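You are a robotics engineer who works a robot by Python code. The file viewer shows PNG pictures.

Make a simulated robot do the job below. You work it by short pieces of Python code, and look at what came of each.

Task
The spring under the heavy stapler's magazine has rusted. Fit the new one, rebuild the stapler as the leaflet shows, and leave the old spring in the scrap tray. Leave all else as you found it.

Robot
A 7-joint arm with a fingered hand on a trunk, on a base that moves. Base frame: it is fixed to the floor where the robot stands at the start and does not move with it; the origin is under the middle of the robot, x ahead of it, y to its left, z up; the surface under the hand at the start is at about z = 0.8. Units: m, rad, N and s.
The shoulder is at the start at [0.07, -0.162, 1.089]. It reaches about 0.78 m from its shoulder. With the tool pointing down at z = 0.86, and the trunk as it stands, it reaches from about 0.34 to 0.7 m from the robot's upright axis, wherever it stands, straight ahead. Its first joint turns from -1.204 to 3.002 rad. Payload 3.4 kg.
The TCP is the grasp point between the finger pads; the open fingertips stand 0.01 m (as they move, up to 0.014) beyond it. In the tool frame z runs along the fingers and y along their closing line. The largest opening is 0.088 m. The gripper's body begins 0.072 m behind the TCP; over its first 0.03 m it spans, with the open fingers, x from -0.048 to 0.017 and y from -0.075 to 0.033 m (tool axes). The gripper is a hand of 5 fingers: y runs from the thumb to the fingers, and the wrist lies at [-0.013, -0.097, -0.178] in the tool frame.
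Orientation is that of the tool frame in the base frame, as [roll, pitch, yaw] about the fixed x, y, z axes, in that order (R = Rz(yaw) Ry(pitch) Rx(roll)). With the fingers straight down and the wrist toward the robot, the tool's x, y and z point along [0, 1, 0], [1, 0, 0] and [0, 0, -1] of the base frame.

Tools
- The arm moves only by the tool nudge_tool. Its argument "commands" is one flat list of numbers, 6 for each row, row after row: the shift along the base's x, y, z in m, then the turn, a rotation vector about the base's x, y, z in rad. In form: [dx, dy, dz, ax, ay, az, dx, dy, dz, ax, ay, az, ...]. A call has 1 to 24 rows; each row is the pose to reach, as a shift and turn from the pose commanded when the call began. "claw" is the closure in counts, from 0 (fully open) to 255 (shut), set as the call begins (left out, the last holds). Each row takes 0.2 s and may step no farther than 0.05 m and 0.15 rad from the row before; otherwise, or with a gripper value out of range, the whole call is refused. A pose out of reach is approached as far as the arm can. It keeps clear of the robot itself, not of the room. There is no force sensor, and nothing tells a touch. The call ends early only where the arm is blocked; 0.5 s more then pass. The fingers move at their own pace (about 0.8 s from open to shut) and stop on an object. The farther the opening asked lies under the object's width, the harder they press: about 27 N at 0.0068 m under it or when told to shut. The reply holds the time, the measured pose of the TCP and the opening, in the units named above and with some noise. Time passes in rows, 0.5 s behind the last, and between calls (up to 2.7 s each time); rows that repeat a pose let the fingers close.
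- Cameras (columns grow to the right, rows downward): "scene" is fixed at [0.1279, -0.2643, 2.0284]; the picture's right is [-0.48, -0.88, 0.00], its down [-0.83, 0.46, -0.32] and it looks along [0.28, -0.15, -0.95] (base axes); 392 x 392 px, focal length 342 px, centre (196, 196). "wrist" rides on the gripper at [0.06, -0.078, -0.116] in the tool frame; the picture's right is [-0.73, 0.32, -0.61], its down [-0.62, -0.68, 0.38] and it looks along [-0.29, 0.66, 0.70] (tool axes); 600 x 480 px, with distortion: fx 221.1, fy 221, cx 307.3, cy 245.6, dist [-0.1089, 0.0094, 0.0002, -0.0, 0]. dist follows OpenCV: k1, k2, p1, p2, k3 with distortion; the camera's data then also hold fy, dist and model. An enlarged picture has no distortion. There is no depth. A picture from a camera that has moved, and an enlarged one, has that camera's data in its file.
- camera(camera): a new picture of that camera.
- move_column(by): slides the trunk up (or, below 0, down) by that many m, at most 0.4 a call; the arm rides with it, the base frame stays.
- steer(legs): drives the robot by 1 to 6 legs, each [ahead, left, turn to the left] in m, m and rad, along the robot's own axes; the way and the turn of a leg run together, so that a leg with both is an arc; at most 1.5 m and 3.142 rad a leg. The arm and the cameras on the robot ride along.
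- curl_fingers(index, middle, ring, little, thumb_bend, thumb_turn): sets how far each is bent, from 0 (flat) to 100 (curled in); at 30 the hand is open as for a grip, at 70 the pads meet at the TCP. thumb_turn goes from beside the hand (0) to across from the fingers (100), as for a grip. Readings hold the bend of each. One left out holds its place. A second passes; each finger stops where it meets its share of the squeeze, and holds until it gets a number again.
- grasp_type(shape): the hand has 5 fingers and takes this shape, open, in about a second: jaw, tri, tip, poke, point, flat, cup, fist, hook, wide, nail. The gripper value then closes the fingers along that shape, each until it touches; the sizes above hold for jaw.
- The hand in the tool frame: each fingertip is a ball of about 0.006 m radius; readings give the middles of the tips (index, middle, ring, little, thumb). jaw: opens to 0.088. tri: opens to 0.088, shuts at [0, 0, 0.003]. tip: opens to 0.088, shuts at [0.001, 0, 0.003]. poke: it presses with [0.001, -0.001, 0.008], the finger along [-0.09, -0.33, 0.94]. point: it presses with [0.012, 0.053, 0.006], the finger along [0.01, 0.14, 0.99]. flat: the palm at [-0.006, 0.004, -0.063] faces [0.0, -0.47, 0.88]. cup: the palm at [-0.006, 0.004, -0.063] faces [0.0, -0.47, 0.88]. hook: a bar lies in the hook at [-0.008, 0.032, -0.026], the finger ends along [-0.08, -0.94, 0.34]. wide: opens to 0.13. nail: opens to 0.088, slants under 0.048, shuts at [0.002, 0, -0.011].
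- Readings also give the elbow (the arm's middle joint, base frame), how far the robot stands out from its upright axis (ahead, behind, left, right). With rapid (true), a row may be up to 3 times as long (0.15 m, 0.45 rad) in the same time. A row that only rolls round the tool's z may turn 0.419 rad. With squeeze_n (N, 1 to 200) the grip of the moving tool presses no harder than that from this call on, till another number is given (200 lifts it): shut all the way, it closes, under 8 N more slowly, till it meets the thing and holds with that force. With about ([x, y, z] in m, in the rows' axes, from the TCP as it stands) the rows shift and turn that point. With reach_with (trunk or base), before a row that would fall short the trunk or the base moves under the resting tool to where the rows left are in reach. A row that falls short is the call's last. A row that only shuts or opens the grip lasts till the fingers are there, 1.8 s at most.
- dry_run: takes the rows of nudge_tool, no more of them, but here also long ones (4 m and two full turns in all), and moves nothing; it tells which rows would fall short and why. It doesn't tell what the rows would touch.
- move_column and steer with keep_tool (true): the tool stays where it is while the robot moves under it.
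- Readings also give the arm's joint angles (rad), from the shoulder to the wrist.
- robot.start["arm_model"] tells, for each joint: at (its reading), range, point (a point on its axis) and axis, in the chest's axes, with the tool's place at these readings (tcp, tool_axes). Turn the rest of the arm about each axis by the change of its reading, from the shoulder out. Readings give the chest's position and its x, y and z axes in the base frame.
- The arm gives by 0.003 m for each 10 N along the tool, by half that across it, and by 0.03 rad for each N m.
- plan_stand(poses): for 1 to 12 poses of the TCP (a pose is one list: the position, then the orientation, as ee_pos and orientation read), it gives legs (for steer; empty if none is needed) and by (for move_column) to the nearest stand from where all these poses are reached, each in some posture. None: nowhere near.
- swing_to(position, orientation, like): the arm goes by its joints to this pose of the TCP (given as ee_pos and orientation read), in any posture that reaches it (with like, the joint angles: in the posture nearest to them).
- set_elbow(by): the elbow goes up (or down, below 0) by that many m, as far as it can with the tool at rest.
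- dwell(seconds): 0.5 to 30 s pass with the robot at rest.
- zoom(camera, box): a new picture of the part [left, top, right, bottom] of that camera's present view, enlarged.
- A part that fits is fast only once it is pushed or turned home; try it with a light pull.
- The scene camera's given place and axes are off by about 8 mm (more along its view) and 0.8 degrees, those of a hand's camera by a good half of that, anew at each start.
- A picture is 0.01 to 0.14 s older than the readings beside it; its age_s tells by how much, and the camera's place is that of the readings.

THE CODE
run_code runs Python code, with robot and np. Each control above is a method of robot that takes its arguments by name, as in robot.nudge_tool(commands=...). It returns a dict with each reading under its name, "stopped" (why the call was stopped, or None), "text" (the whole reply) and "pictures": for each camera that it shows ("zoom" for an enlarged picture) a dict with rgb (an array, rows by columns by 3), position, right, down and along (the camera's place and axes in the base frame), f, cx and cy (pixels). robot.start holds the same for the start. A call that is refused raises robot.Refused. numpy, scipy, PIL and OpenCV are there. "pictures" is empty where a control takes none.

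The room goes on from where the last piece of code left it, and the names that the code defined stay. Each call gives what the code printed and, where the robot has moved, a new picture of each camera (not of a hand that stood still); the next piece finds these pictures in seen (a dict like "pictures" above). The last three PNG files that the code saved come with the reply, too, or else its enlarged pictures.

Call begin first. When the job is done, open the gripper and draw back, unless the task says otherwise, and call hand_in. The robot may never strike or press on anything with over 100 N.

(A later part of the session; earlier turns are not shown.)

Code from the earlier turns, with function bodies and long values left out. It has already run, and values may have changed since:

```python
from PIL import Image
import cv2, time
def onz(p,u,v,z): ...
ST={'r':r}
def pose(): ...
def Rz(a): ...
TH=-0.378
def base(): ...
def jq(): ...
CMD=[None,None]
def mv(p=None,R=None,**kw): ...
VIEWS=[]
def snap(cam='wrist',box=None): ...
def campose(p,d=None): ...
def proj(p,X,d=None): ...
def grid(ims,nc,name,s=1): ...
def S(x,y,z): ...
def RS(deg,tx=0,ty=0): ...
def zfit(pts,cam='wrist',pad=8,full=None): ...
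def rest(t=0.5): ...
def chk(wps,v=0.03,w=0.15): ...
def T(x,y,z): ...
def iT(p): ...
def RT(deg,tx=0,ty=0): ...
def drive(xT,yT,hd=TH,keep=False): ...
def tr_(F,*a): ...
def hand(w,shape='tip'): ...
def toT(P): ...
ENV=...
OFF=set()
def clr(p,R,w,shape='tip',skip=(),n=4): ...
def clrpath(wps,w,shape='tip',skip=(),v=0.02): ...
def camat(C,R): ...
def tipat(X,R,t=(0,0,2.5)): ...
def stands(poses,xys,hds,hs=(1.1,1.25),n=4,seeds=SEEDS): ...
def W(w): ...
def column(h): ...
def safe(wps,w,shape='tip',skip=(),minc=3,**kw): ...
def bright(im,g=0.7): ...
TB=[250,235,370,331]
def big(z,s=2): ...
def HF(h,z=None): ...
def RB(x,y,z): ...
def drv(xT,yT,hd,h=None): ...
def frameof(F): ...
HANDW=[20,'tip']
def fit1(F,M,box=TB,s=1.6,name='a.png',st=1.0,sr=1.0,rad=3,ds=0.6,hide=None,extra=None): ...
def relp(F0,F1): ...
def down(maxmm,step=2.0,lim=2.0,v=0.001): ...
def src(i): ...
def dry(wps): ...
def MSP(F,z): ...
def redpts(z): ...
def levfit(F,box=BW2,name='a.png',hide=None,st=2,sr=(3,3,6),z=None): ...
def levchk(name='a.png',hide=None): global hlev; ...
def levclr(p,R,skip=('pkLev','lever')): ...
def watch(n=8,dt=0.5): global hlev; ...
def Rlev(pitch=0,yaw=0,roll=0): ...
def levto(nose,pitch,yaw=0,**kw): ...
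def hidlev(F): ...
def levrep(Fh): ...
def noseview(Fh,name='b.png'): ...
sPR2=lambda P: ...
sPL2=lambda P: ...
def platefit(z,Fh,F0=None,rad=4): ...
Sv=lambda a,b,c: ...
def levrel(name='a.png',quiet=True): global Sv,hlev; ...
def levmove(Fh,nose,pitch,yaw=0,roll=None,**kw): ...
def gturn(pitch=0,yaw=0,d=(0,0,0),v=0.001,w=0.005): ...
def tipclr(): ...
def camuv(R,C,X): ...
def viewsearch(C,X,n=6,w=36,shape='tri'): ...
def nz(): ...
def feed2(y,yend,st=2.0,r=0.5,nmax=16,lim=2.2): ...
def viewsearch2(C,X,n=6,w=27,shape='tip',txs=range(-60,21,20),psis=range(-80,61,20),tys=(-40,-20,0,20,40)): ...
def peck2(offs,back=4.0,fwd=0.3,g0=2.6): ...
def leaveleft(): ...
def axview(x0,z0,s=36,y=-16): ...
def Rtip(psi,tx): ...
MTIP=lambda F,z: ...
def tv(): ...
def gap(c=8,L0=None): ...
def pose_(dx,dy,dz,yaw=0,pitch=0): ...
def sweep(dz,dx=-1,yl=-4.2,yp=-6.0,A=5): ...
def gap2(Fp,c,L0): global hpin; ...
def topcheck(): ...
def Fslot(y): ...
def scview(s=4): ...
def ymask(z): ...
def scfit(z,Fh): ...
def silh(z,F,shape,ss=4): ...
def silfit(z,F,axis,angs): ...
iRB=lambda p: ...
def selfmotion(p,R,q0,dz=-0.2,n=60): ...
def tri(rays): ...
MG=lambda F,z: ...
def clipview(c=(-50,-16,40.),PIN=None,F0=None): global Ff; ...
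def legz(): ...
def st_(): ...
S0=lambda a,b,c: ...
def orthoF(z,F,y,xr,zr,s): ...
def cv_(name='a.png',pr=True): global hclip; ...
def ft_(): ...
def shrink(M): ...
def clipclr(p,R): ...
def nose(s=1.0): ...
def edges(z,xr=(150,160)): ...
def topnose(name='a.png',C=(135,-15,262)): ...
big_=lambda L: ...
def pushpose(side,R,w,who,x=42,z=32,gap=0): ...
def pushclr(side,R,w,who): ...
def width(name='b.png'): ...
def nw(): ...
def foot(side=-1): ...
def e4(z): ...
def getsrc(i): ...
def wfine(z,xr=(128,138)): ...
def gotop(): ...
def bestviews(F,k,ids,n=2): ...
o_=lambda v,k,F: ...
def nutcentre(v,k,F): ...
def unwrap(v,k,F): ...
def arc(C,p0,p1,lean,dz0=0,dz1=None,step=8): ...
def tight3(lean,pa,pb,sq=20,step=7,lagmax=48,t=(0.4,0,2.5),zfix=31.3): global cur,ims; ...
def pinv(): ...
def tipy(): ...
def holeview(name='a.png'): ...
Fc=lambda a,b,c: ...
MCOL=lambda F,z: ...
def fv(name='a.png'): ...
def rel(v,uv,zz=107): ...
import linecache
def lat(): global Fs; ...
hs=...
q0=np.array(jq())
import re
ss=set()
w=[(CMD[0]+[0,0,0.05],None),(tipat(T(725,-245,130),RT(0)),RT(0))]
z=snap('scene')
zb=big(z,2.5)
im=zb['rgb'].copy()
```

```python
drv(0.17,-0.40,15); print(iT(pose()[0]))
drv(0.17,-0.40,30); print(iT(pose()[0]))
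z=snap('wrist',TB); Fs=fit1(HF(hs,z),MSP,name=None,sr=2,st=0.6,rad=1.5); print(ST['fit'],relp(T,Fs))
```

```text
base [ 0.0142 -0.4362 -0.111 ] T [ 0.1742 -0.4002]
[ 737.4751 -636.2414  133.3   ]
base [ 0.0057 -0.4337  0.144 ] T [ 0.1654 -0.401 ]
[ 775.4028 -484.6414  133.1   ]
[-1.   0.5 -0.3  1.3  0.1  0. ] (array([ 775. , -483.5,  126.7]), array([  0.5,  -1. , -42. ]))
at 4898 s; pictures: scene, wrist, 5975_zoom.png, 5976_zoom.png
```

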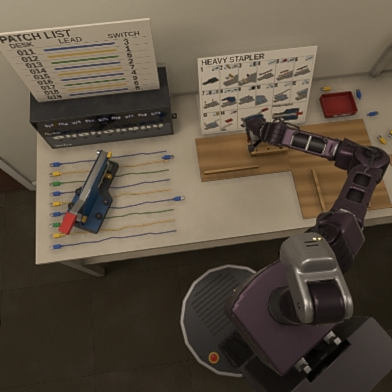

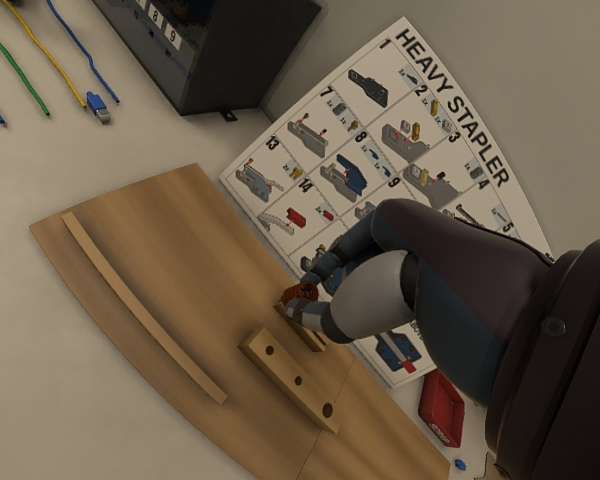

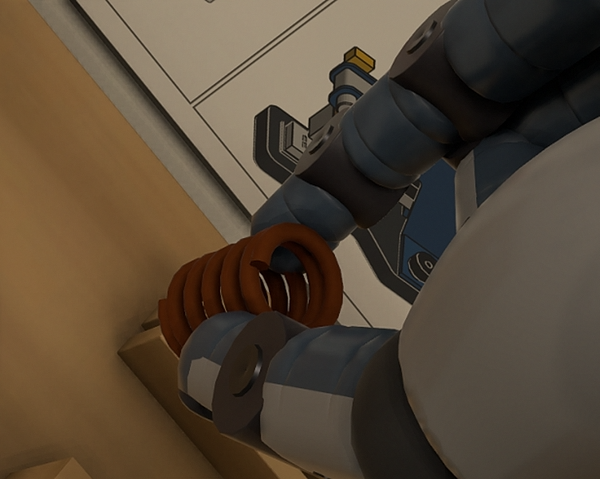

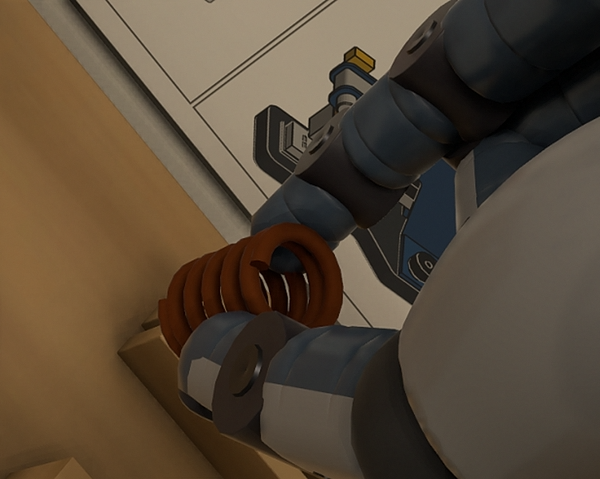

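```python
drv(0.175,-0.80,30); print(iT(pose()[0]))
drive(*(Rz(-TH)@np.r_[base()[:2],0])[:2],TH+np.radians(44),keep=True); print(iT(pose()[0]),np.round(jq(),2))
column(1.18); print(iT(pose()[0]),np.round(jq(),2), ST['r']['grip_width'])
```

```text
base [-0.131  -0.8043  0.143 ] T [ 0.1751 -0.7959]
[ 784.2366 -879.4531  133.5   ]
base [-0.1309 -0.7993  0.395 ] T [ 0.1733 -0.7912]
[ 785.0784 -876.9669  133.    ] [ 0.33  1.63 -1.02  1.82  0.56 -0.57  1.44]
[ 784.3349 -877.2621  134.9   ] [ 0.35  1.86 -0.87  1.97  0.92 -0.62  1.23] 0.0082
at 4906 s; pictures: scene, wrist
```

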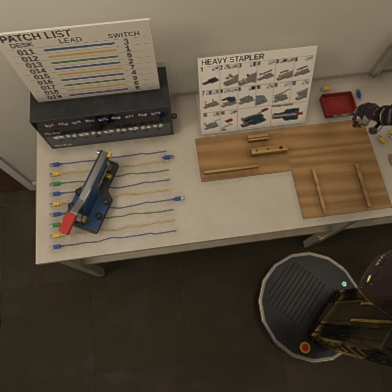

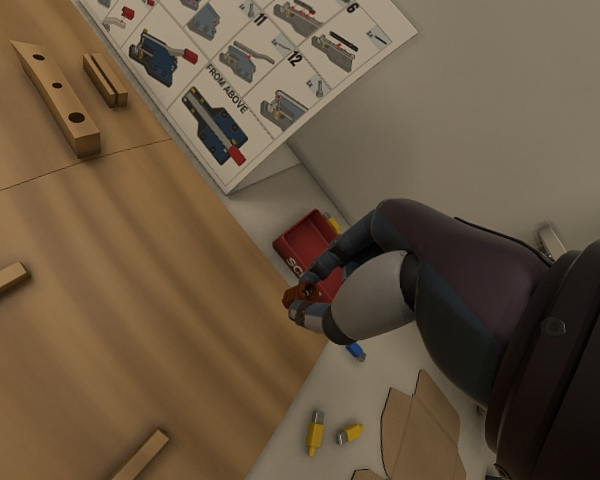

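```python
zs=[v for v in VIEWS if v['cam']=='scene' and v['box'] is not None and abs(v['box'][0]-300)<1][-1]
k=zs['rgb'].shape[1]/800
for u,v in [(218,243),(513,210),(579,405),(275,447)]: print(iT(onz(zs,u*k,v*k,T(0,0,35)[2])).round(0))
R=RT(12); w=[(tipat(T(930,-882,110),R),R),(tipat(T(930,-882,80),R),R)]
print(chk(w),clrpath(w,12),dry(w)[:120]); print(chk(w+[(tipat(T(930,-882,18),R),R)]))
z=snap('wrist',[200,150,420,326]); Image.fromarray(big(z,1.6)['rgb']).save('a.png'); zt1=big(z,1.6)
```

```text
[ 980. -814.   35.]
[ 980. -937.   35.]
[ 888. -939.   35.]
[ 884. -813.   35.]
(0.5, 1.016, array([ 0.55,  1.25, -0.58,  1.1 ,  1.1 , -0.84,  0.38])) (57.0, 'wrist', 'leaflet') every row is in reach
fingertips at the last pose, as now bent (base frame): [[0.549, -1.164, 0.876], [0.537, -1.17, 0.9
(0.5, 0.954, array([ 0.53,  1.14, -0.62,  0.94,  1.1 , -0.7 ,  0.32]))
at 4906 s; pictures: scene, wrist, a.png
```

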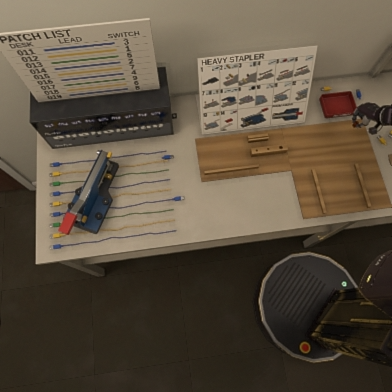

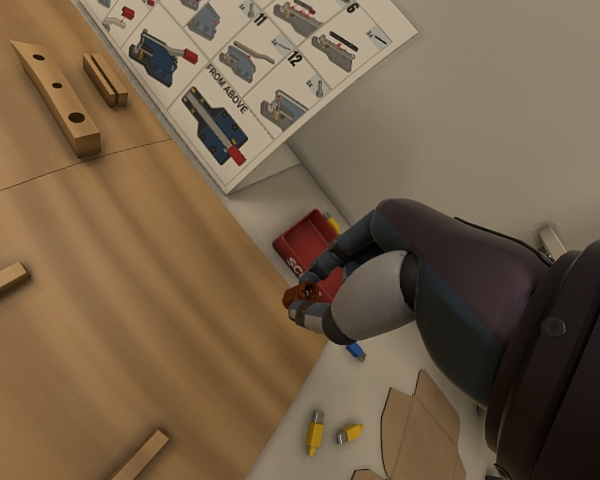

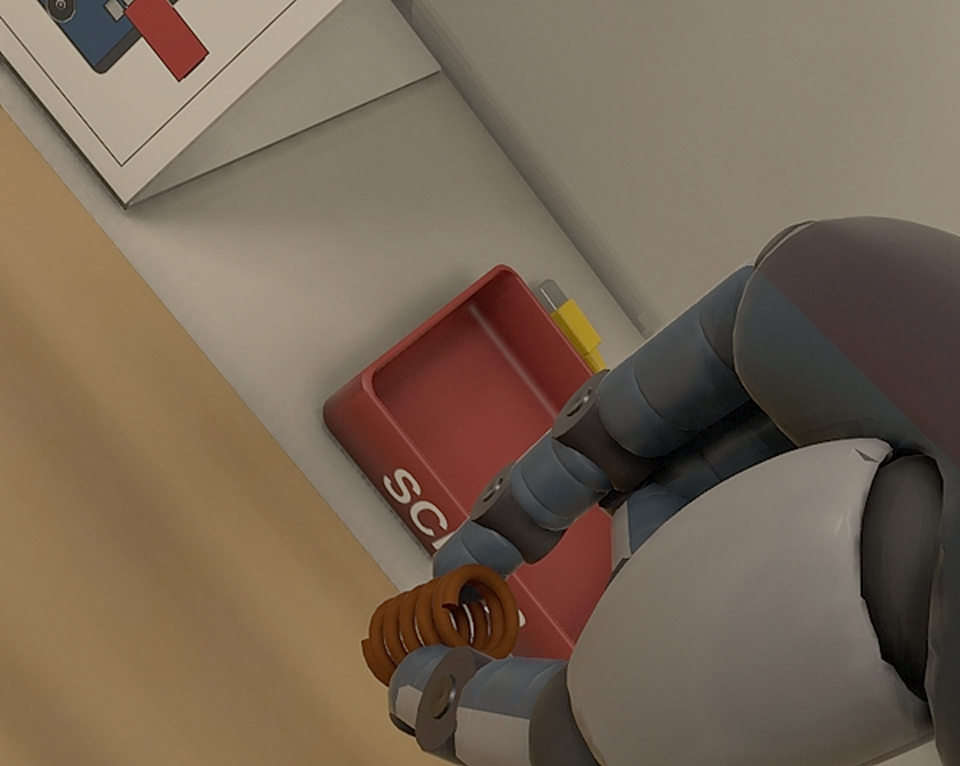

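```python
print([iT(onz(zt1,u,v,T(0,0,35)[2])).round(0) for u,v in [(366,372),(503,266)]])
R=RT(12); w=[(tipat(T(860,-878,120),R),R),(tipat(T(925,-876,85),R),R)]
print(chk(w),clrpath(w,12)); safe(w,12,v=0.02); rest(); print(np.round(jq(),2),iT(pose()[0]))
z=snap('wrist',[150,150,420,366]); zt2=big(z,1.6); Image.fromarray(zt2['rgb']).save('a.png')
```

```text
[array([ 889., -839.,   35.]), array([ 977., -839.,   35.])]
(0.563, 1.021, array([ 0.54,  1.27, -0.57,  1.15,  1.08, -0.85,  0.43])) (57.0, 'wrist', 'leaflet')
[ 0.55  1.27 -0.58  1.16  1.09 -0.85  0.44] [ 925.3013 -875.4057   86.8   ]
at 4908 s; pictures: scene, wrist, a.png
```

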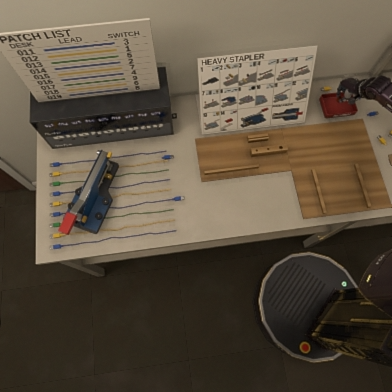

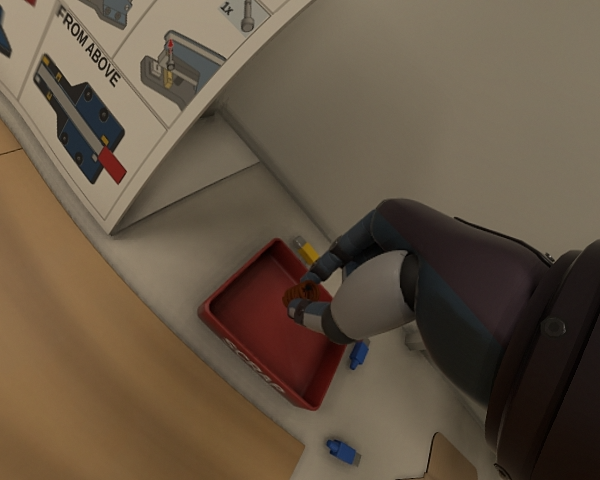

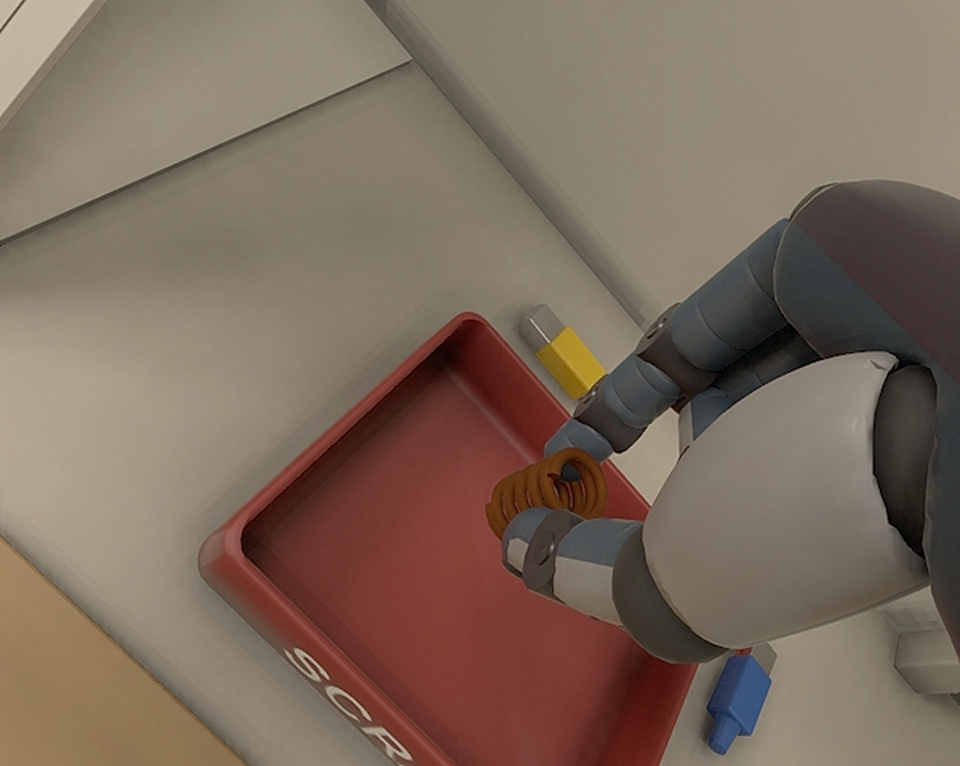

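```python
print(tr_(iT,(zt1,366,372),(zt2,229,529)))
print(tr_(iT,(zt1,503,266),(zt2,470,313)))
full=snap()
for zr in (28,32,35):
    print(zr,[iT(onz(full,u,v,T(0,0,zr)[2])).round(0) for u,v in [(204,304),(278,238),(315,410)]])
print(iT(onz(zt2,203,572,T(0,0,0)[2])).round(0), iT(onz(zt2,436,372,T(0,0,3)[2])).round(0))
H=hand(28,'tip')
for hn,Hs in H.items():
    m=Hs[:,2]+Hs[:,3]>-28
    if m.any(): print(hn,(Hs[m,:3]-Hs[m,3:]).min(0).round(0),(Hs[m,:3]+Hs[m,3:]).max(0).round(0))
```

```text
(array([ 694.6, -609.7, -290.9]), array([21300., 21300.]))
(array([ 751. , -475.2, -526.1]), array([26260., 26260.]))
28 [array([ 891., -837.,   28.]), array([ 986., -839.,   28.]), array([ 890., -965.,   28.])]
32 [array([ 890., -837.,   32.]), array([ 983., -839.,   32.]), array([ 889., -962.,   32.])]
35 [array([ 889., -837.,   35.]), array([ 980., -839.,   35.]), array([ 888., -960.,   35.])]
[ 889. -843.    0.] [ 978. -847.    3.]
index [ -6.  14. -40.] [10. 40.  9.]
middle [-18.  -8. -40.] [ -2.  34. -20.]
ring [-32.  -6. -38.] [-16.  32. -26.]
thumb [ -8. -41. -44.] [  9. -14.   8.]
at 4908 s; pictures: none, as the robot has not moved
```

```python
def _box(P,lo,hi):
    lo=np.array(lo);hi=np.array(hi); d=np.abs(P-(lo+hi)/2)-(hi-lo)/2
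    return np.linalg.norm(np.maximum(d,0),axis=1)+np.minimum(d.max(1),0)
ENV['tray']=lambda P:np.min([_box(toT(P),a,b) for a,b in [((887,-962,0),(892,-836,37)),((976,-962,0),(981,-836,37)),((887,-841,0),(981,-836,37)),((887,-962,0),(981,-957,37))]],axis=0)
for deg in (0,12,25,35):
    R=RT(deg); p=tipat(T(934,-897,18),R)
    print(deg,clr(p,R,22,skip=('table',),n=3),chk([(tipat(T(934,-897,70),R),R),(p,R)]))
```

```text
0 [(6.3, 'thumb', 'tray'), (7.4, 'index', 'tray'), (12.4, 'middle', 'tray')] (0.541, 0.954, array([ 0.56,  1.15, -0.67,  0.96,  0.93, -0.75,  0.64]))
12 [(6.9, 'thumb', 'tray'), (8.4, 'index', 'tray'), (11.1, 'middle', 'tray')] (0.622, 0.954, array([ 0.54,  1.15, -0.61,  0.89,  1.17, -0.69,  0.23]))
25 [(8.8, 'thumb', 'tray'), (10.7, 'ring', 'tray'), (10.8, 'index', 'tray')] (0.621, 0.954, array([ 0.57,  1.11, -0.55,  0.75,  1.44, -0.71, -0.3 ]))
35 [(10.0, 'ring', 'tray'), (11.2, 'thumb', 'tray'), (11.3, 'middle', 'tray')] (0.533, 0.954, array([ 0.66,  1.05, -0.48,  0.57,  1.57, -0.82, -0.71]))
at 4908 s; pictures: none, as the robot has not moved
```

```python
R=RT(25); w=[(tipat(T(934,-897,70),R),R),(tipat(T(934,-897,50),R),R)]
print(chk(w),clrpath(w,12)); safe(w,12,v=0.012); rest()
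full=snap(); 
im=big(full,2); 
for P in [T(887,-836,36),T(981,-836,36),T(887,-962,36),T(981,-962,36),T(934,-897,3)]:
    u,v=proj(im,np.array([P]))[0]; cv2.circle(im['rgb'],(int(u),int(v)),4,(0,255,0),-1)
Image.fromarray(im['rgb']).save('a.png'); print(iT(pose()[0]))
```

```text
(0.621, 0.986, array([ 0.56,  1.19, -0.56,  0.87,  1.42, -0.76, -0.2 ])) (26.6, 'index', 'tray')
[ 935.4422 -896.879    49.2   ]
at 4911 s; pictures: scene, wrist, a.png
```

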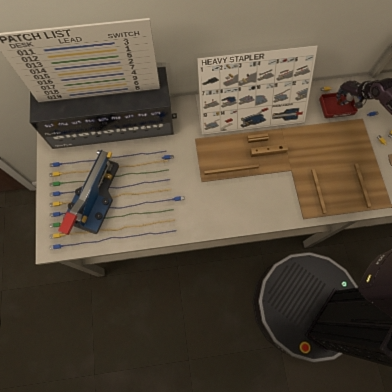

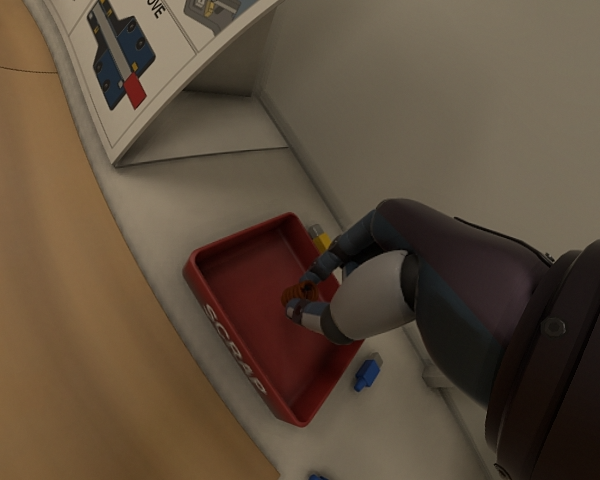

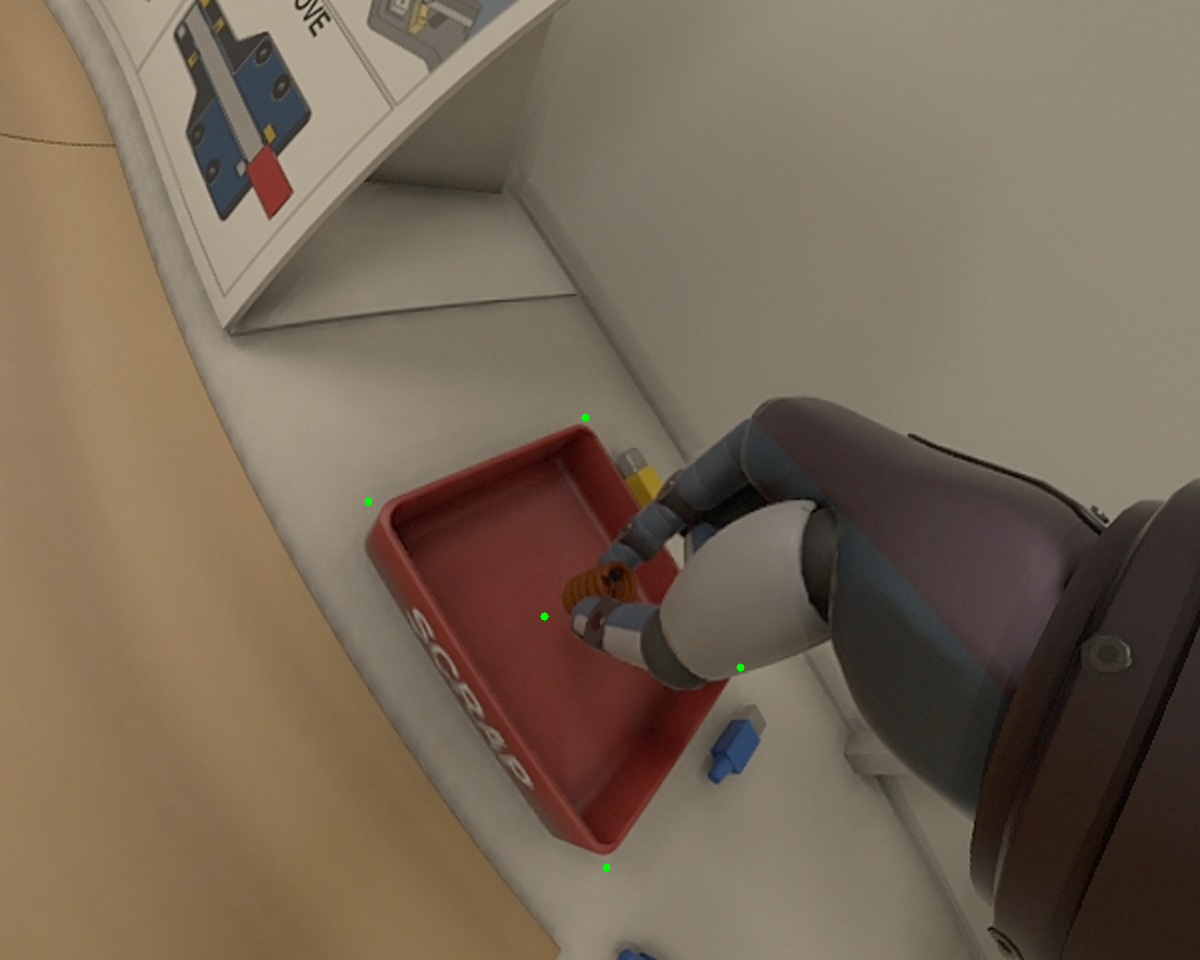

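```python
R=RT(25); mv(tipat(T(934,-897,27),R),v=0.004); rest()
Fs=fit1(HF(hs,snap()),MSP,name=None,sr=2,st=0.6,rad=1.5); print(ST['fit'],relp(T,Fs))
down(12,step=1.5,lim=1.4)
Fs=fit1(HF(hs,snap()),MSP,name='a.png',sr=2,st=0.8,rad=1.5); print(ST['fit'],relp(T,Fs))
```

```text
[-0.7  0.3 -0.4  0.7  0.2  0.2] (array([ 933.8, -897.8,   20.1]), array([  0.1,  -0.5, -32.5]))
   down 1.5 lag -2.7 (start -2.7 ) z 25.3
   down 3.0 lag -3.2 (start -2.7 ) z 23.3
   down 4.5 lag -1.5 (start -2.7 ) z 23.5
   down 6.0 lag -1.0 (start -2.7 ) z 22.5
[-0.6  0.4 -0.1  0.7 -0.9  0.2] (array([ 934.7, -895.9,   16.8]), array([ -0.3,  -1.7, -32. ]))
at 4916 s; pictures: scene, wrist, a.png
```

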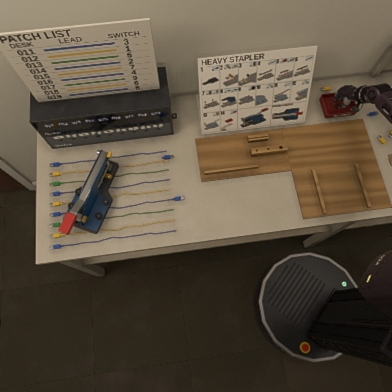

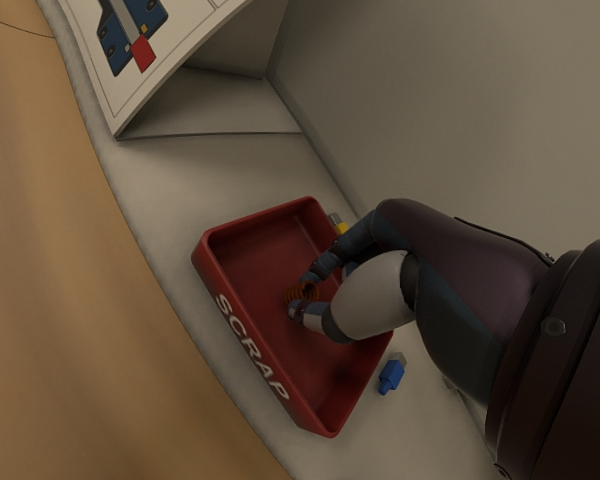

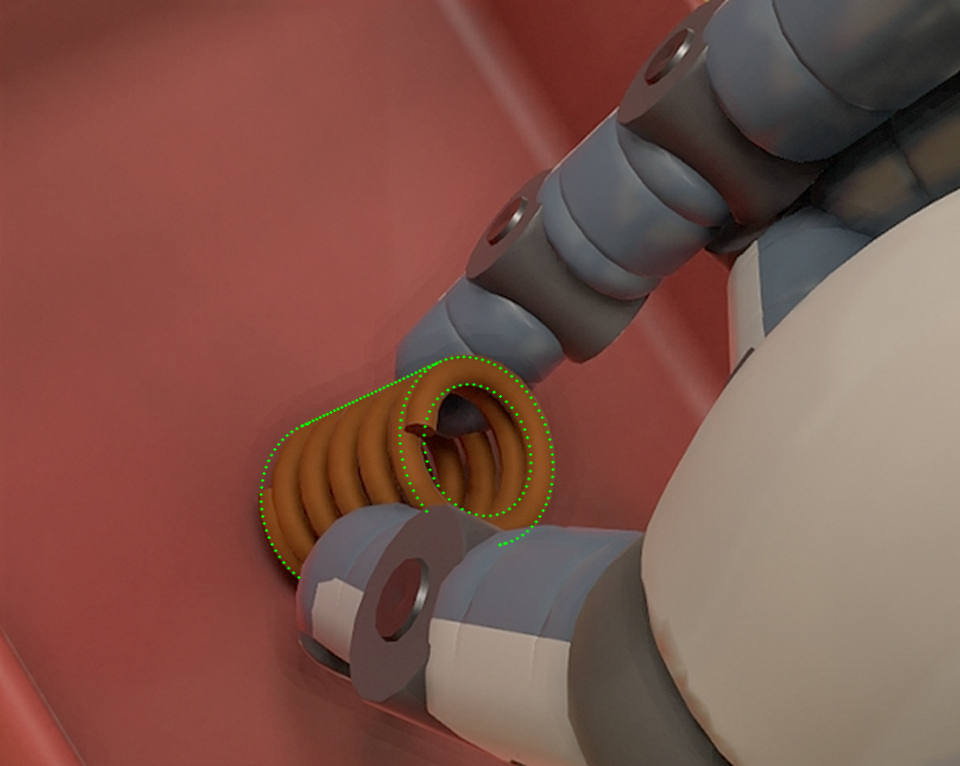

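```python
down(1.5,step=1.5,lim=1.0)
mv(claw=W(24),hold=2); HANDW[0]=24
z0=big(snap('wrist',TB),1.0)
mv(CMD[0]+[0,0,0.02],v=0.003); mv(CMD[0]+[0,0,0.04],v=0.01); rest()
z1=big(snap('wrist',[170,180,420,380]),1.0); grid([z0['rgb'],z1['rgb']],2,'a.png')
```

```text
down 1.5 lag 0.0 (start -1.0 ) z 22.0
at 4922 s; pictures: scene, wrist, a.png
```

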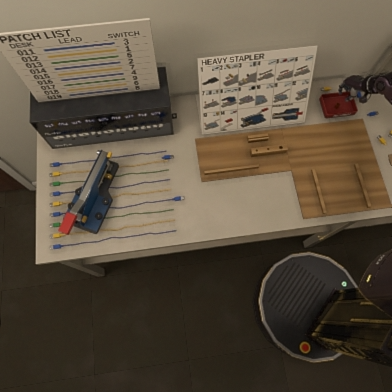

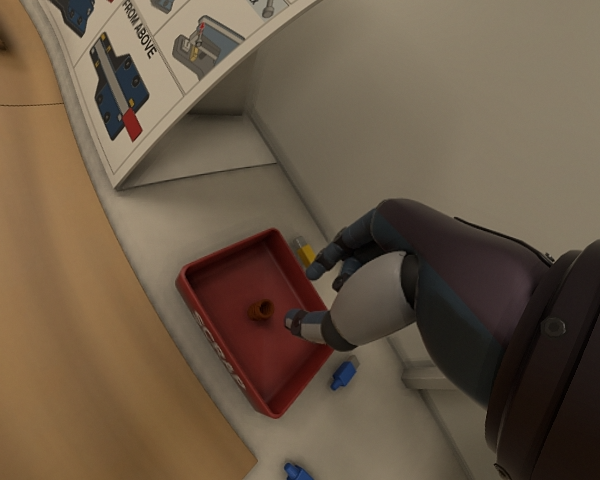

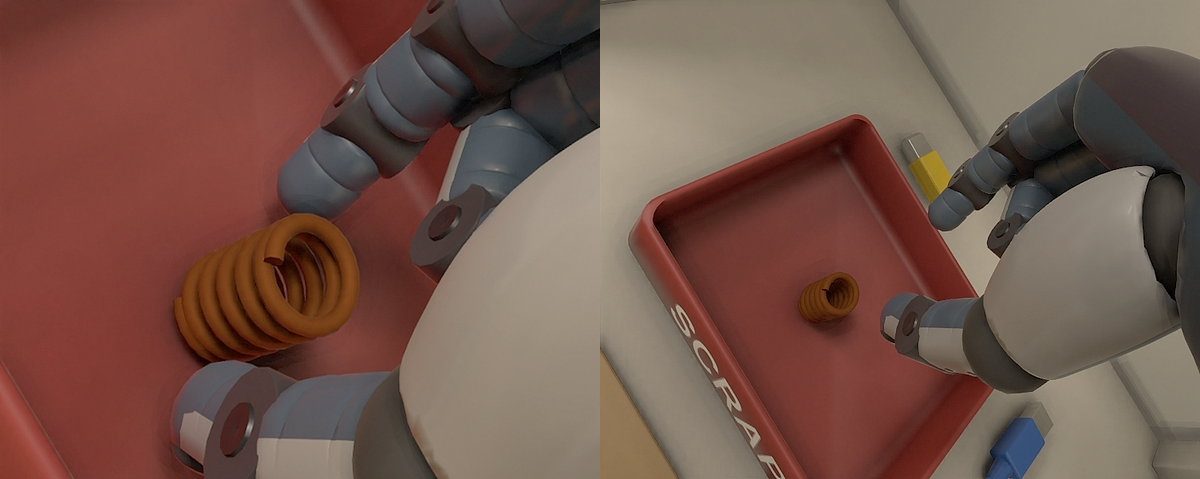

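```python
R=RT(15); w=[(tipat(T(920,-890,130),R),R),(tipat(T(840,-880,150),R),R)]
print(chk(w),clrpath(w,24)); safe(w,24,v=0.025)
column(1.28); print(np.round(jq(),2))
bx=(Rz(-TH)@np.r_[base()[:2],0])[:2]
drive(*bx,TH+np.radians(30),keep=True); print(np.round(jq(),2))
w=[(tipat(T(760,-885,200),R),R)]; print(chk(w),clrpath(w,24)); safe(w,24,v=0.025); print(np.round(jq(),2))
```

```text
(0.523, 1.041, array([ 0.31,  1.75, -0.68,  1.72,  1.18, -0.69,  0.86])) (57.0, 'wrist', 'leaflet')
[ 0.24  1.55 -0.75  1.6   0.91 -0.58  1.  ]
base [-0.1332 -0.8039  0.151 ] T [ 0.1729 -0.7963]
[ 0.63  1.11 -0.76  1.5   0.83 -0.93  0.65]
(0.414, 1.098, array([ 0.57,  1.4 , -0.81,  1.97,  0.81, -1.  ,  0.99])) (57.0, 'wrist', 'leaflet')
[ 0.48  1.38 -0.7   1.97  0.81 -1.02  0.97]
at 4931 s; pictures: scene, wrist
```

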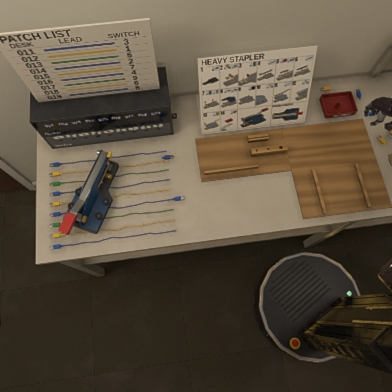

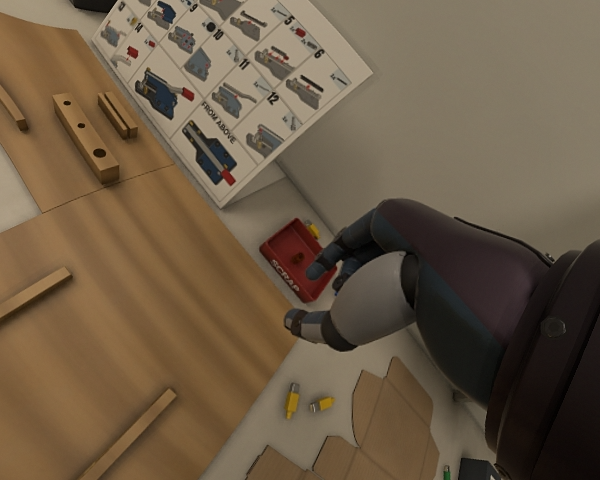

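```python
z=snap('scene'); s0=robot.start['pictures']['scene']
grid([bright(s0['rgb']),bright(z['rgb'])],2,'cmp.png',2)
z2=snap('scene',[45,140,145,240]); 
grid([bright(VIEWS[36]['rgb']),bright(z2['rgb'])],2,'st.png',1.9)
z3=snap('wrist',[115,45,265,200]); Image.fromarray(big(z3,1.8)['rgb']).save('leaf.png')
```

```text
at 4931 s; pictures: cmp.png, st.png, leaf.png
```

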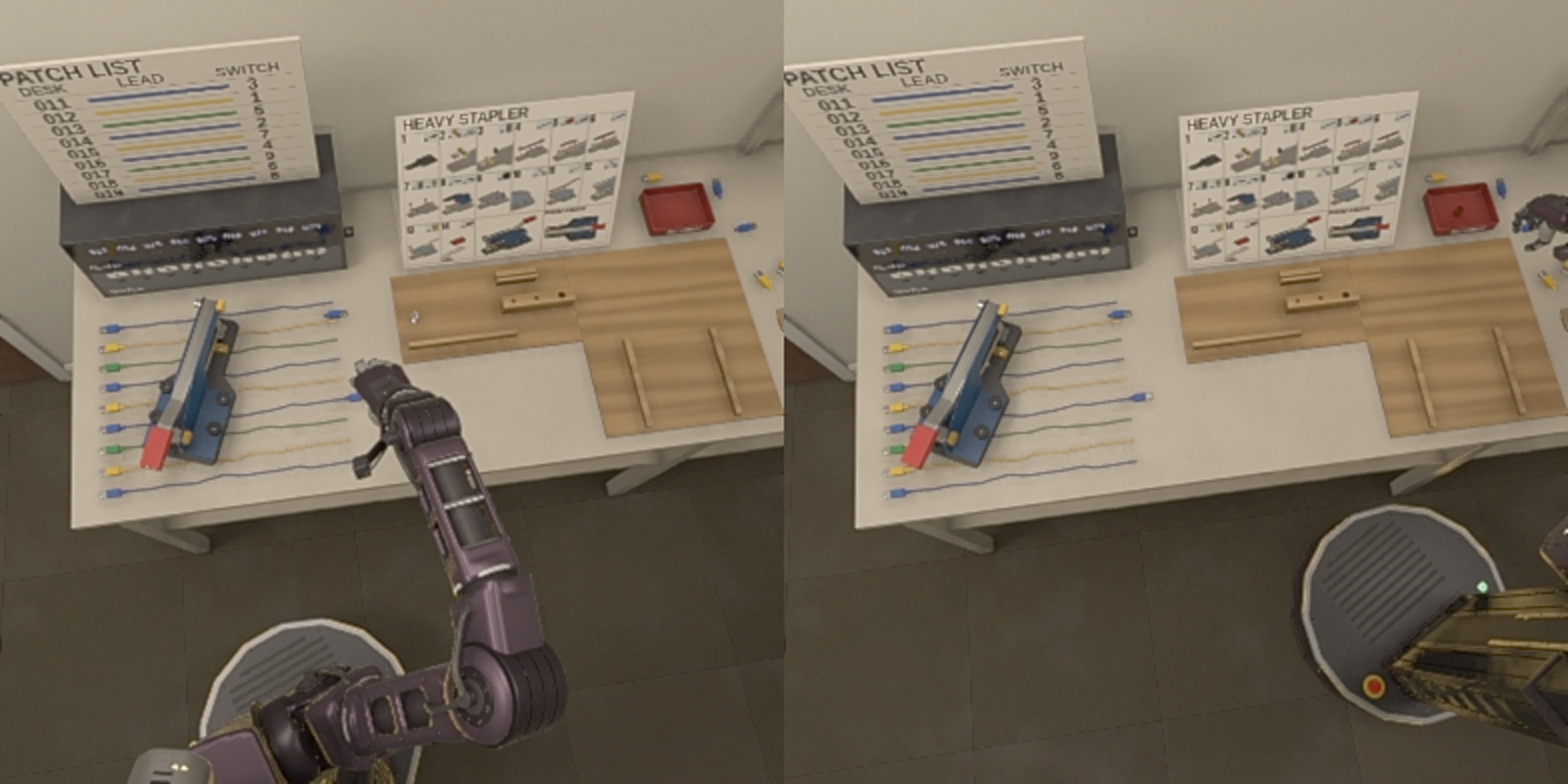

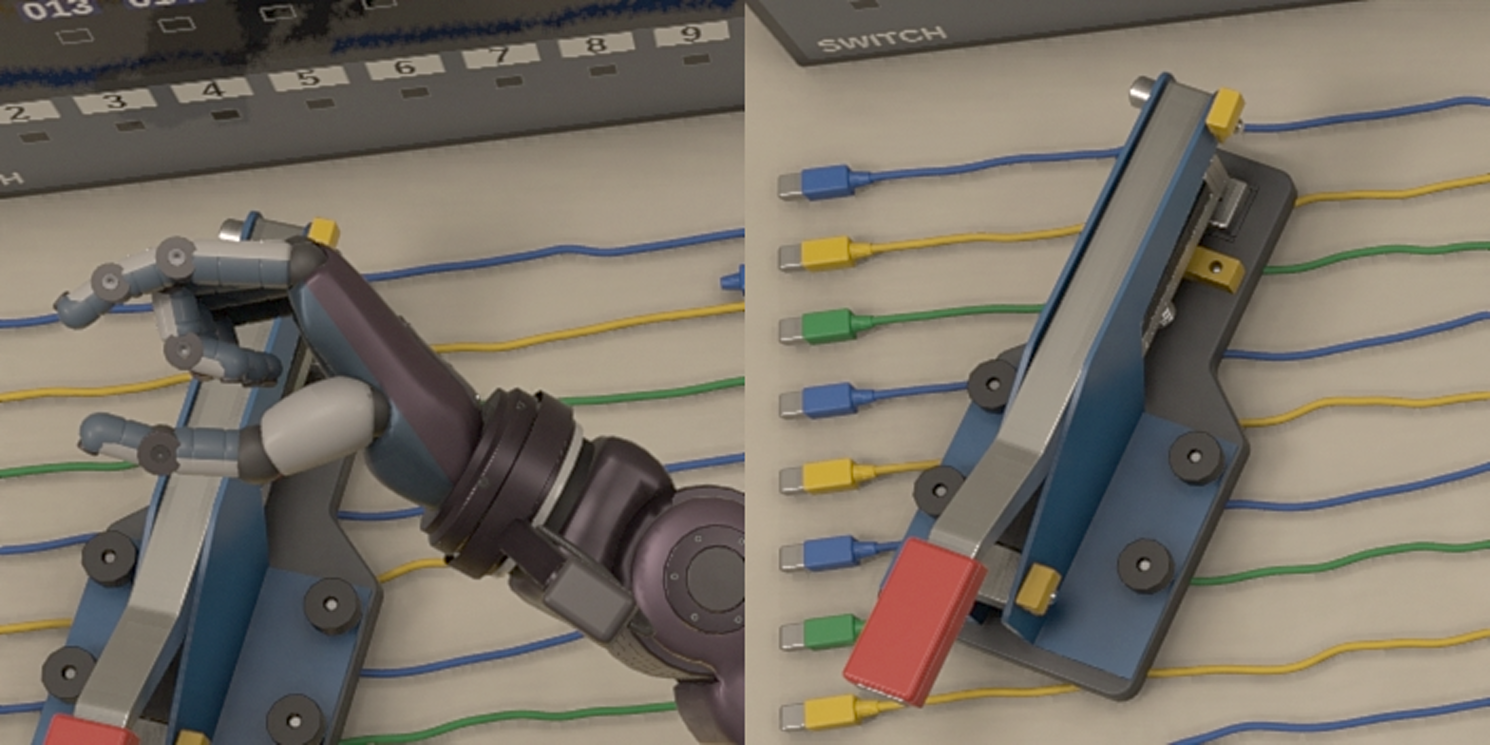

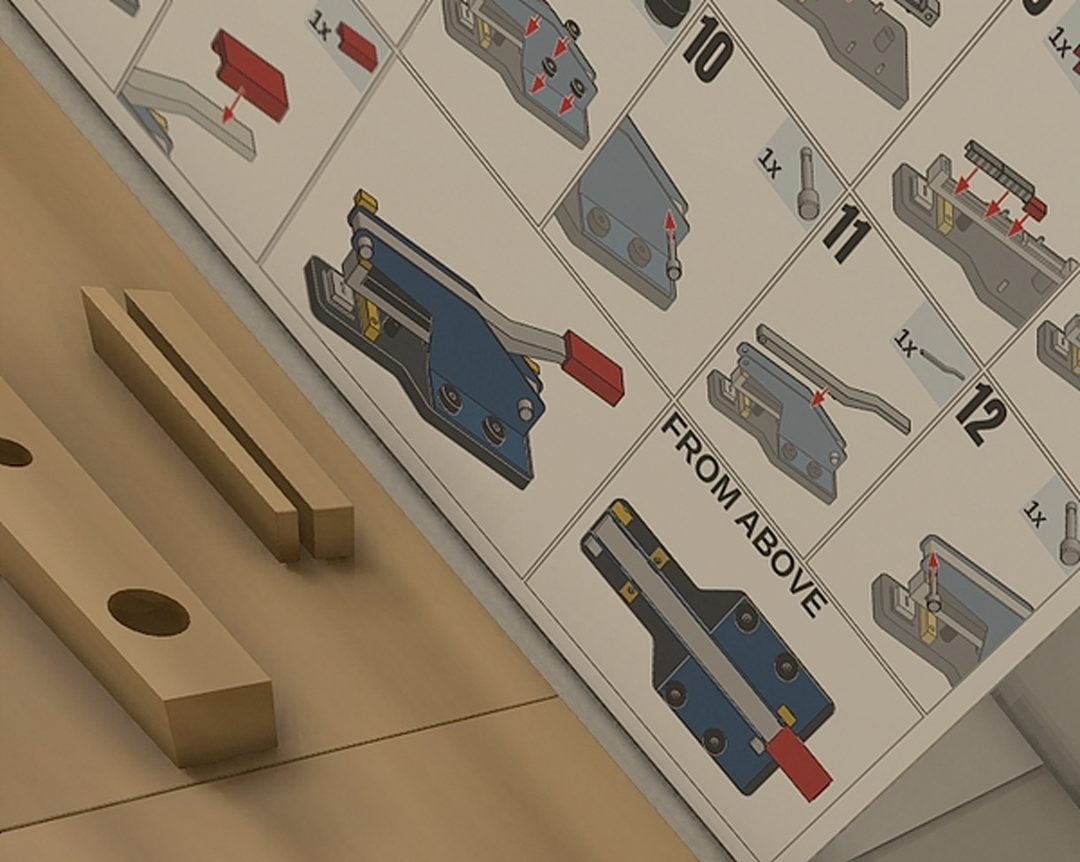

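```python
hits=[i for i in range(500,600) if 'VIEWS[34]' in ''.join(linecache.getlines('code%d'%i))]
print(hits)
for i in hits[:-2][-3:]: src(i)
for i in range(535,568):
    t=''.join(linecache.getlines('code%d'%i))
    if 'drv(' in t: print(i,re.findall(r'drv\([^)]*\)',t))
```

```text
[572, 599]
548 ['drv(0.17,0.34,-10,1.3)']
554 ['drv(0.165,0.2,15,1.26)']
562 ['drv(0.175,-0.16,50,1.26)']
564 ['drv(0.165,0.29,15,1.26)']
at 4931 s; pictures: none, as the robot has not moved
```

```python
w=[(tipat(T(730,-900,250),RT(15,5,-10)),RT(15,5,-10))]; print(chk(w)); safe(w,24,v=0.03)
drv(0.165,-0.35,30); drv(0.165,-0.35,15); drv(0.165,0.05,15)
print(iT(pose()[0]),np.round(jq(),2))
o,E=frameof(S0); print((campose(VIEWS[34])[0]-o)@np.linalg.pinv(E))
```

```text
(0.284, 1.149, array([ 0.37,  1.7 , -0.75,  2.23,  0.54, -0.79,  1.41]))
base [ 0.0307 -0.3897  0.151 ] T [ 0.1724 -0.3509]
base [ 0.0257 -0.3875 -0.119 ] T [ 0.1669 -0.3507]
base [ 0.1723 -0.0019 -0.116 ] T [0.1608 0.0618]
[ 666.4794 -185.9551  252.1   ] [ 0.38  1.7  -0.75  2.24  0.54 -0.8   1.42]
[ -52.1137 -226.177   174.0528]
at 4939 s; pictures: scene, wrist
```

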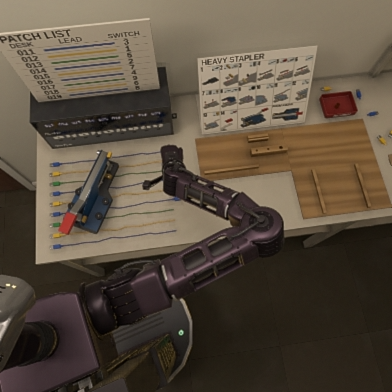

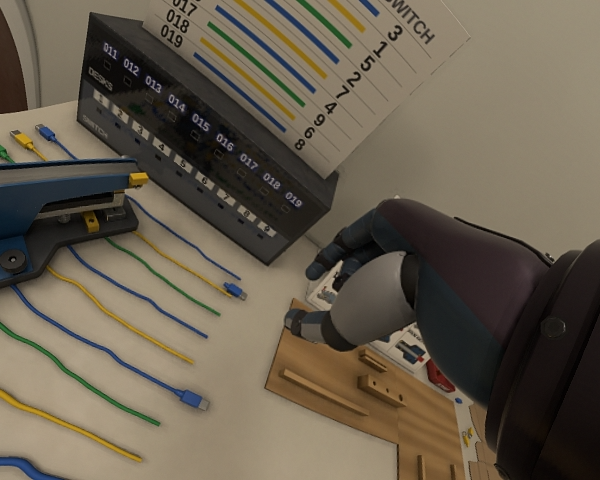

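```python
o=viewsearch2(S(-45,-226,174),S(-40,-20,55),n=6,w=24,psis=range(20,121,20),txs=range(-40,21,20),tys=(-20,0,20))
```

```text
(0.5, 40, 20, 20, 169, 149, (34.7, 'index', 'table'), 0.56, [7.0, -183.0, 43.0])
(0.66, 80, 20, 0, 228, 197, (57.0, 'wrist', 'leaflet'), 0.57, [28.0, -130.0, 89.0])
(0.7, 60, 20, 20, 232, 182, (47.3, 'thumb', 'table'), 0.65, [3.0, -153.0, 56.0])
(0.73, 60, 20, 0, 170, 169, (57.0, 'wrist', 'leaflet'), 0.53, [44.0, -157.0, 79.0])
(0.9, 80, 20, -20, 177, 159, (57.0, 'wrist', 'leaflet'), 0.43, [57.0, -135.0, 120.0])
(0.98, 100, 20, -20, 236, 191, (57.0, 'wrist', 'leaflet'), 0.44, [33.0, -114.0, 118.0])
at 4939 s; pictures: none, as the robot has not moved
```

```python
R=RS(80,20,0); p=camat(S(-45,-226,174),R)
w=[(S(40,-170,170),RS(70,15,0)),(p,R)]; print(chk(w),clrpath(w,24),dry(w)[:60]); safe(w,24,v=0.025); rest()
full=snap()
z=zfit([S(-85,-26,30),S(-38,-26,80),S(-85,-26,80),S(-38,-26,30)],full=full)
a=orthoF(z,S,-26,(-85,-38),(30,80),14); b=orthoF(VIEWS[34],S0,-26,(-85,-38),(30,80),14)
grid([a,b],2,'cmp.png')
z2=zfit([S(-130,0,0),S(-130,0,160),S(200,0,0),S(200,0,120)],full=full)
grid([orthoF(z2,S,-14,(-140,210),(-35,165),4),orthoF(VIEWS[34],S0,-14,(-140,210),(-35,165),4)],1,'side.png')
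```

```text
(0.234, 0.993, array([ 0.33,  1.19, -1.05,  1.95,  0.4 , -0.15,  0.63])) (57.0, 'wrist', 'leaflet') every row is in reach
fingertips at the last pose, as now be
at 4942 s; pictures: scene, wrist, cmp.png, side.png
```

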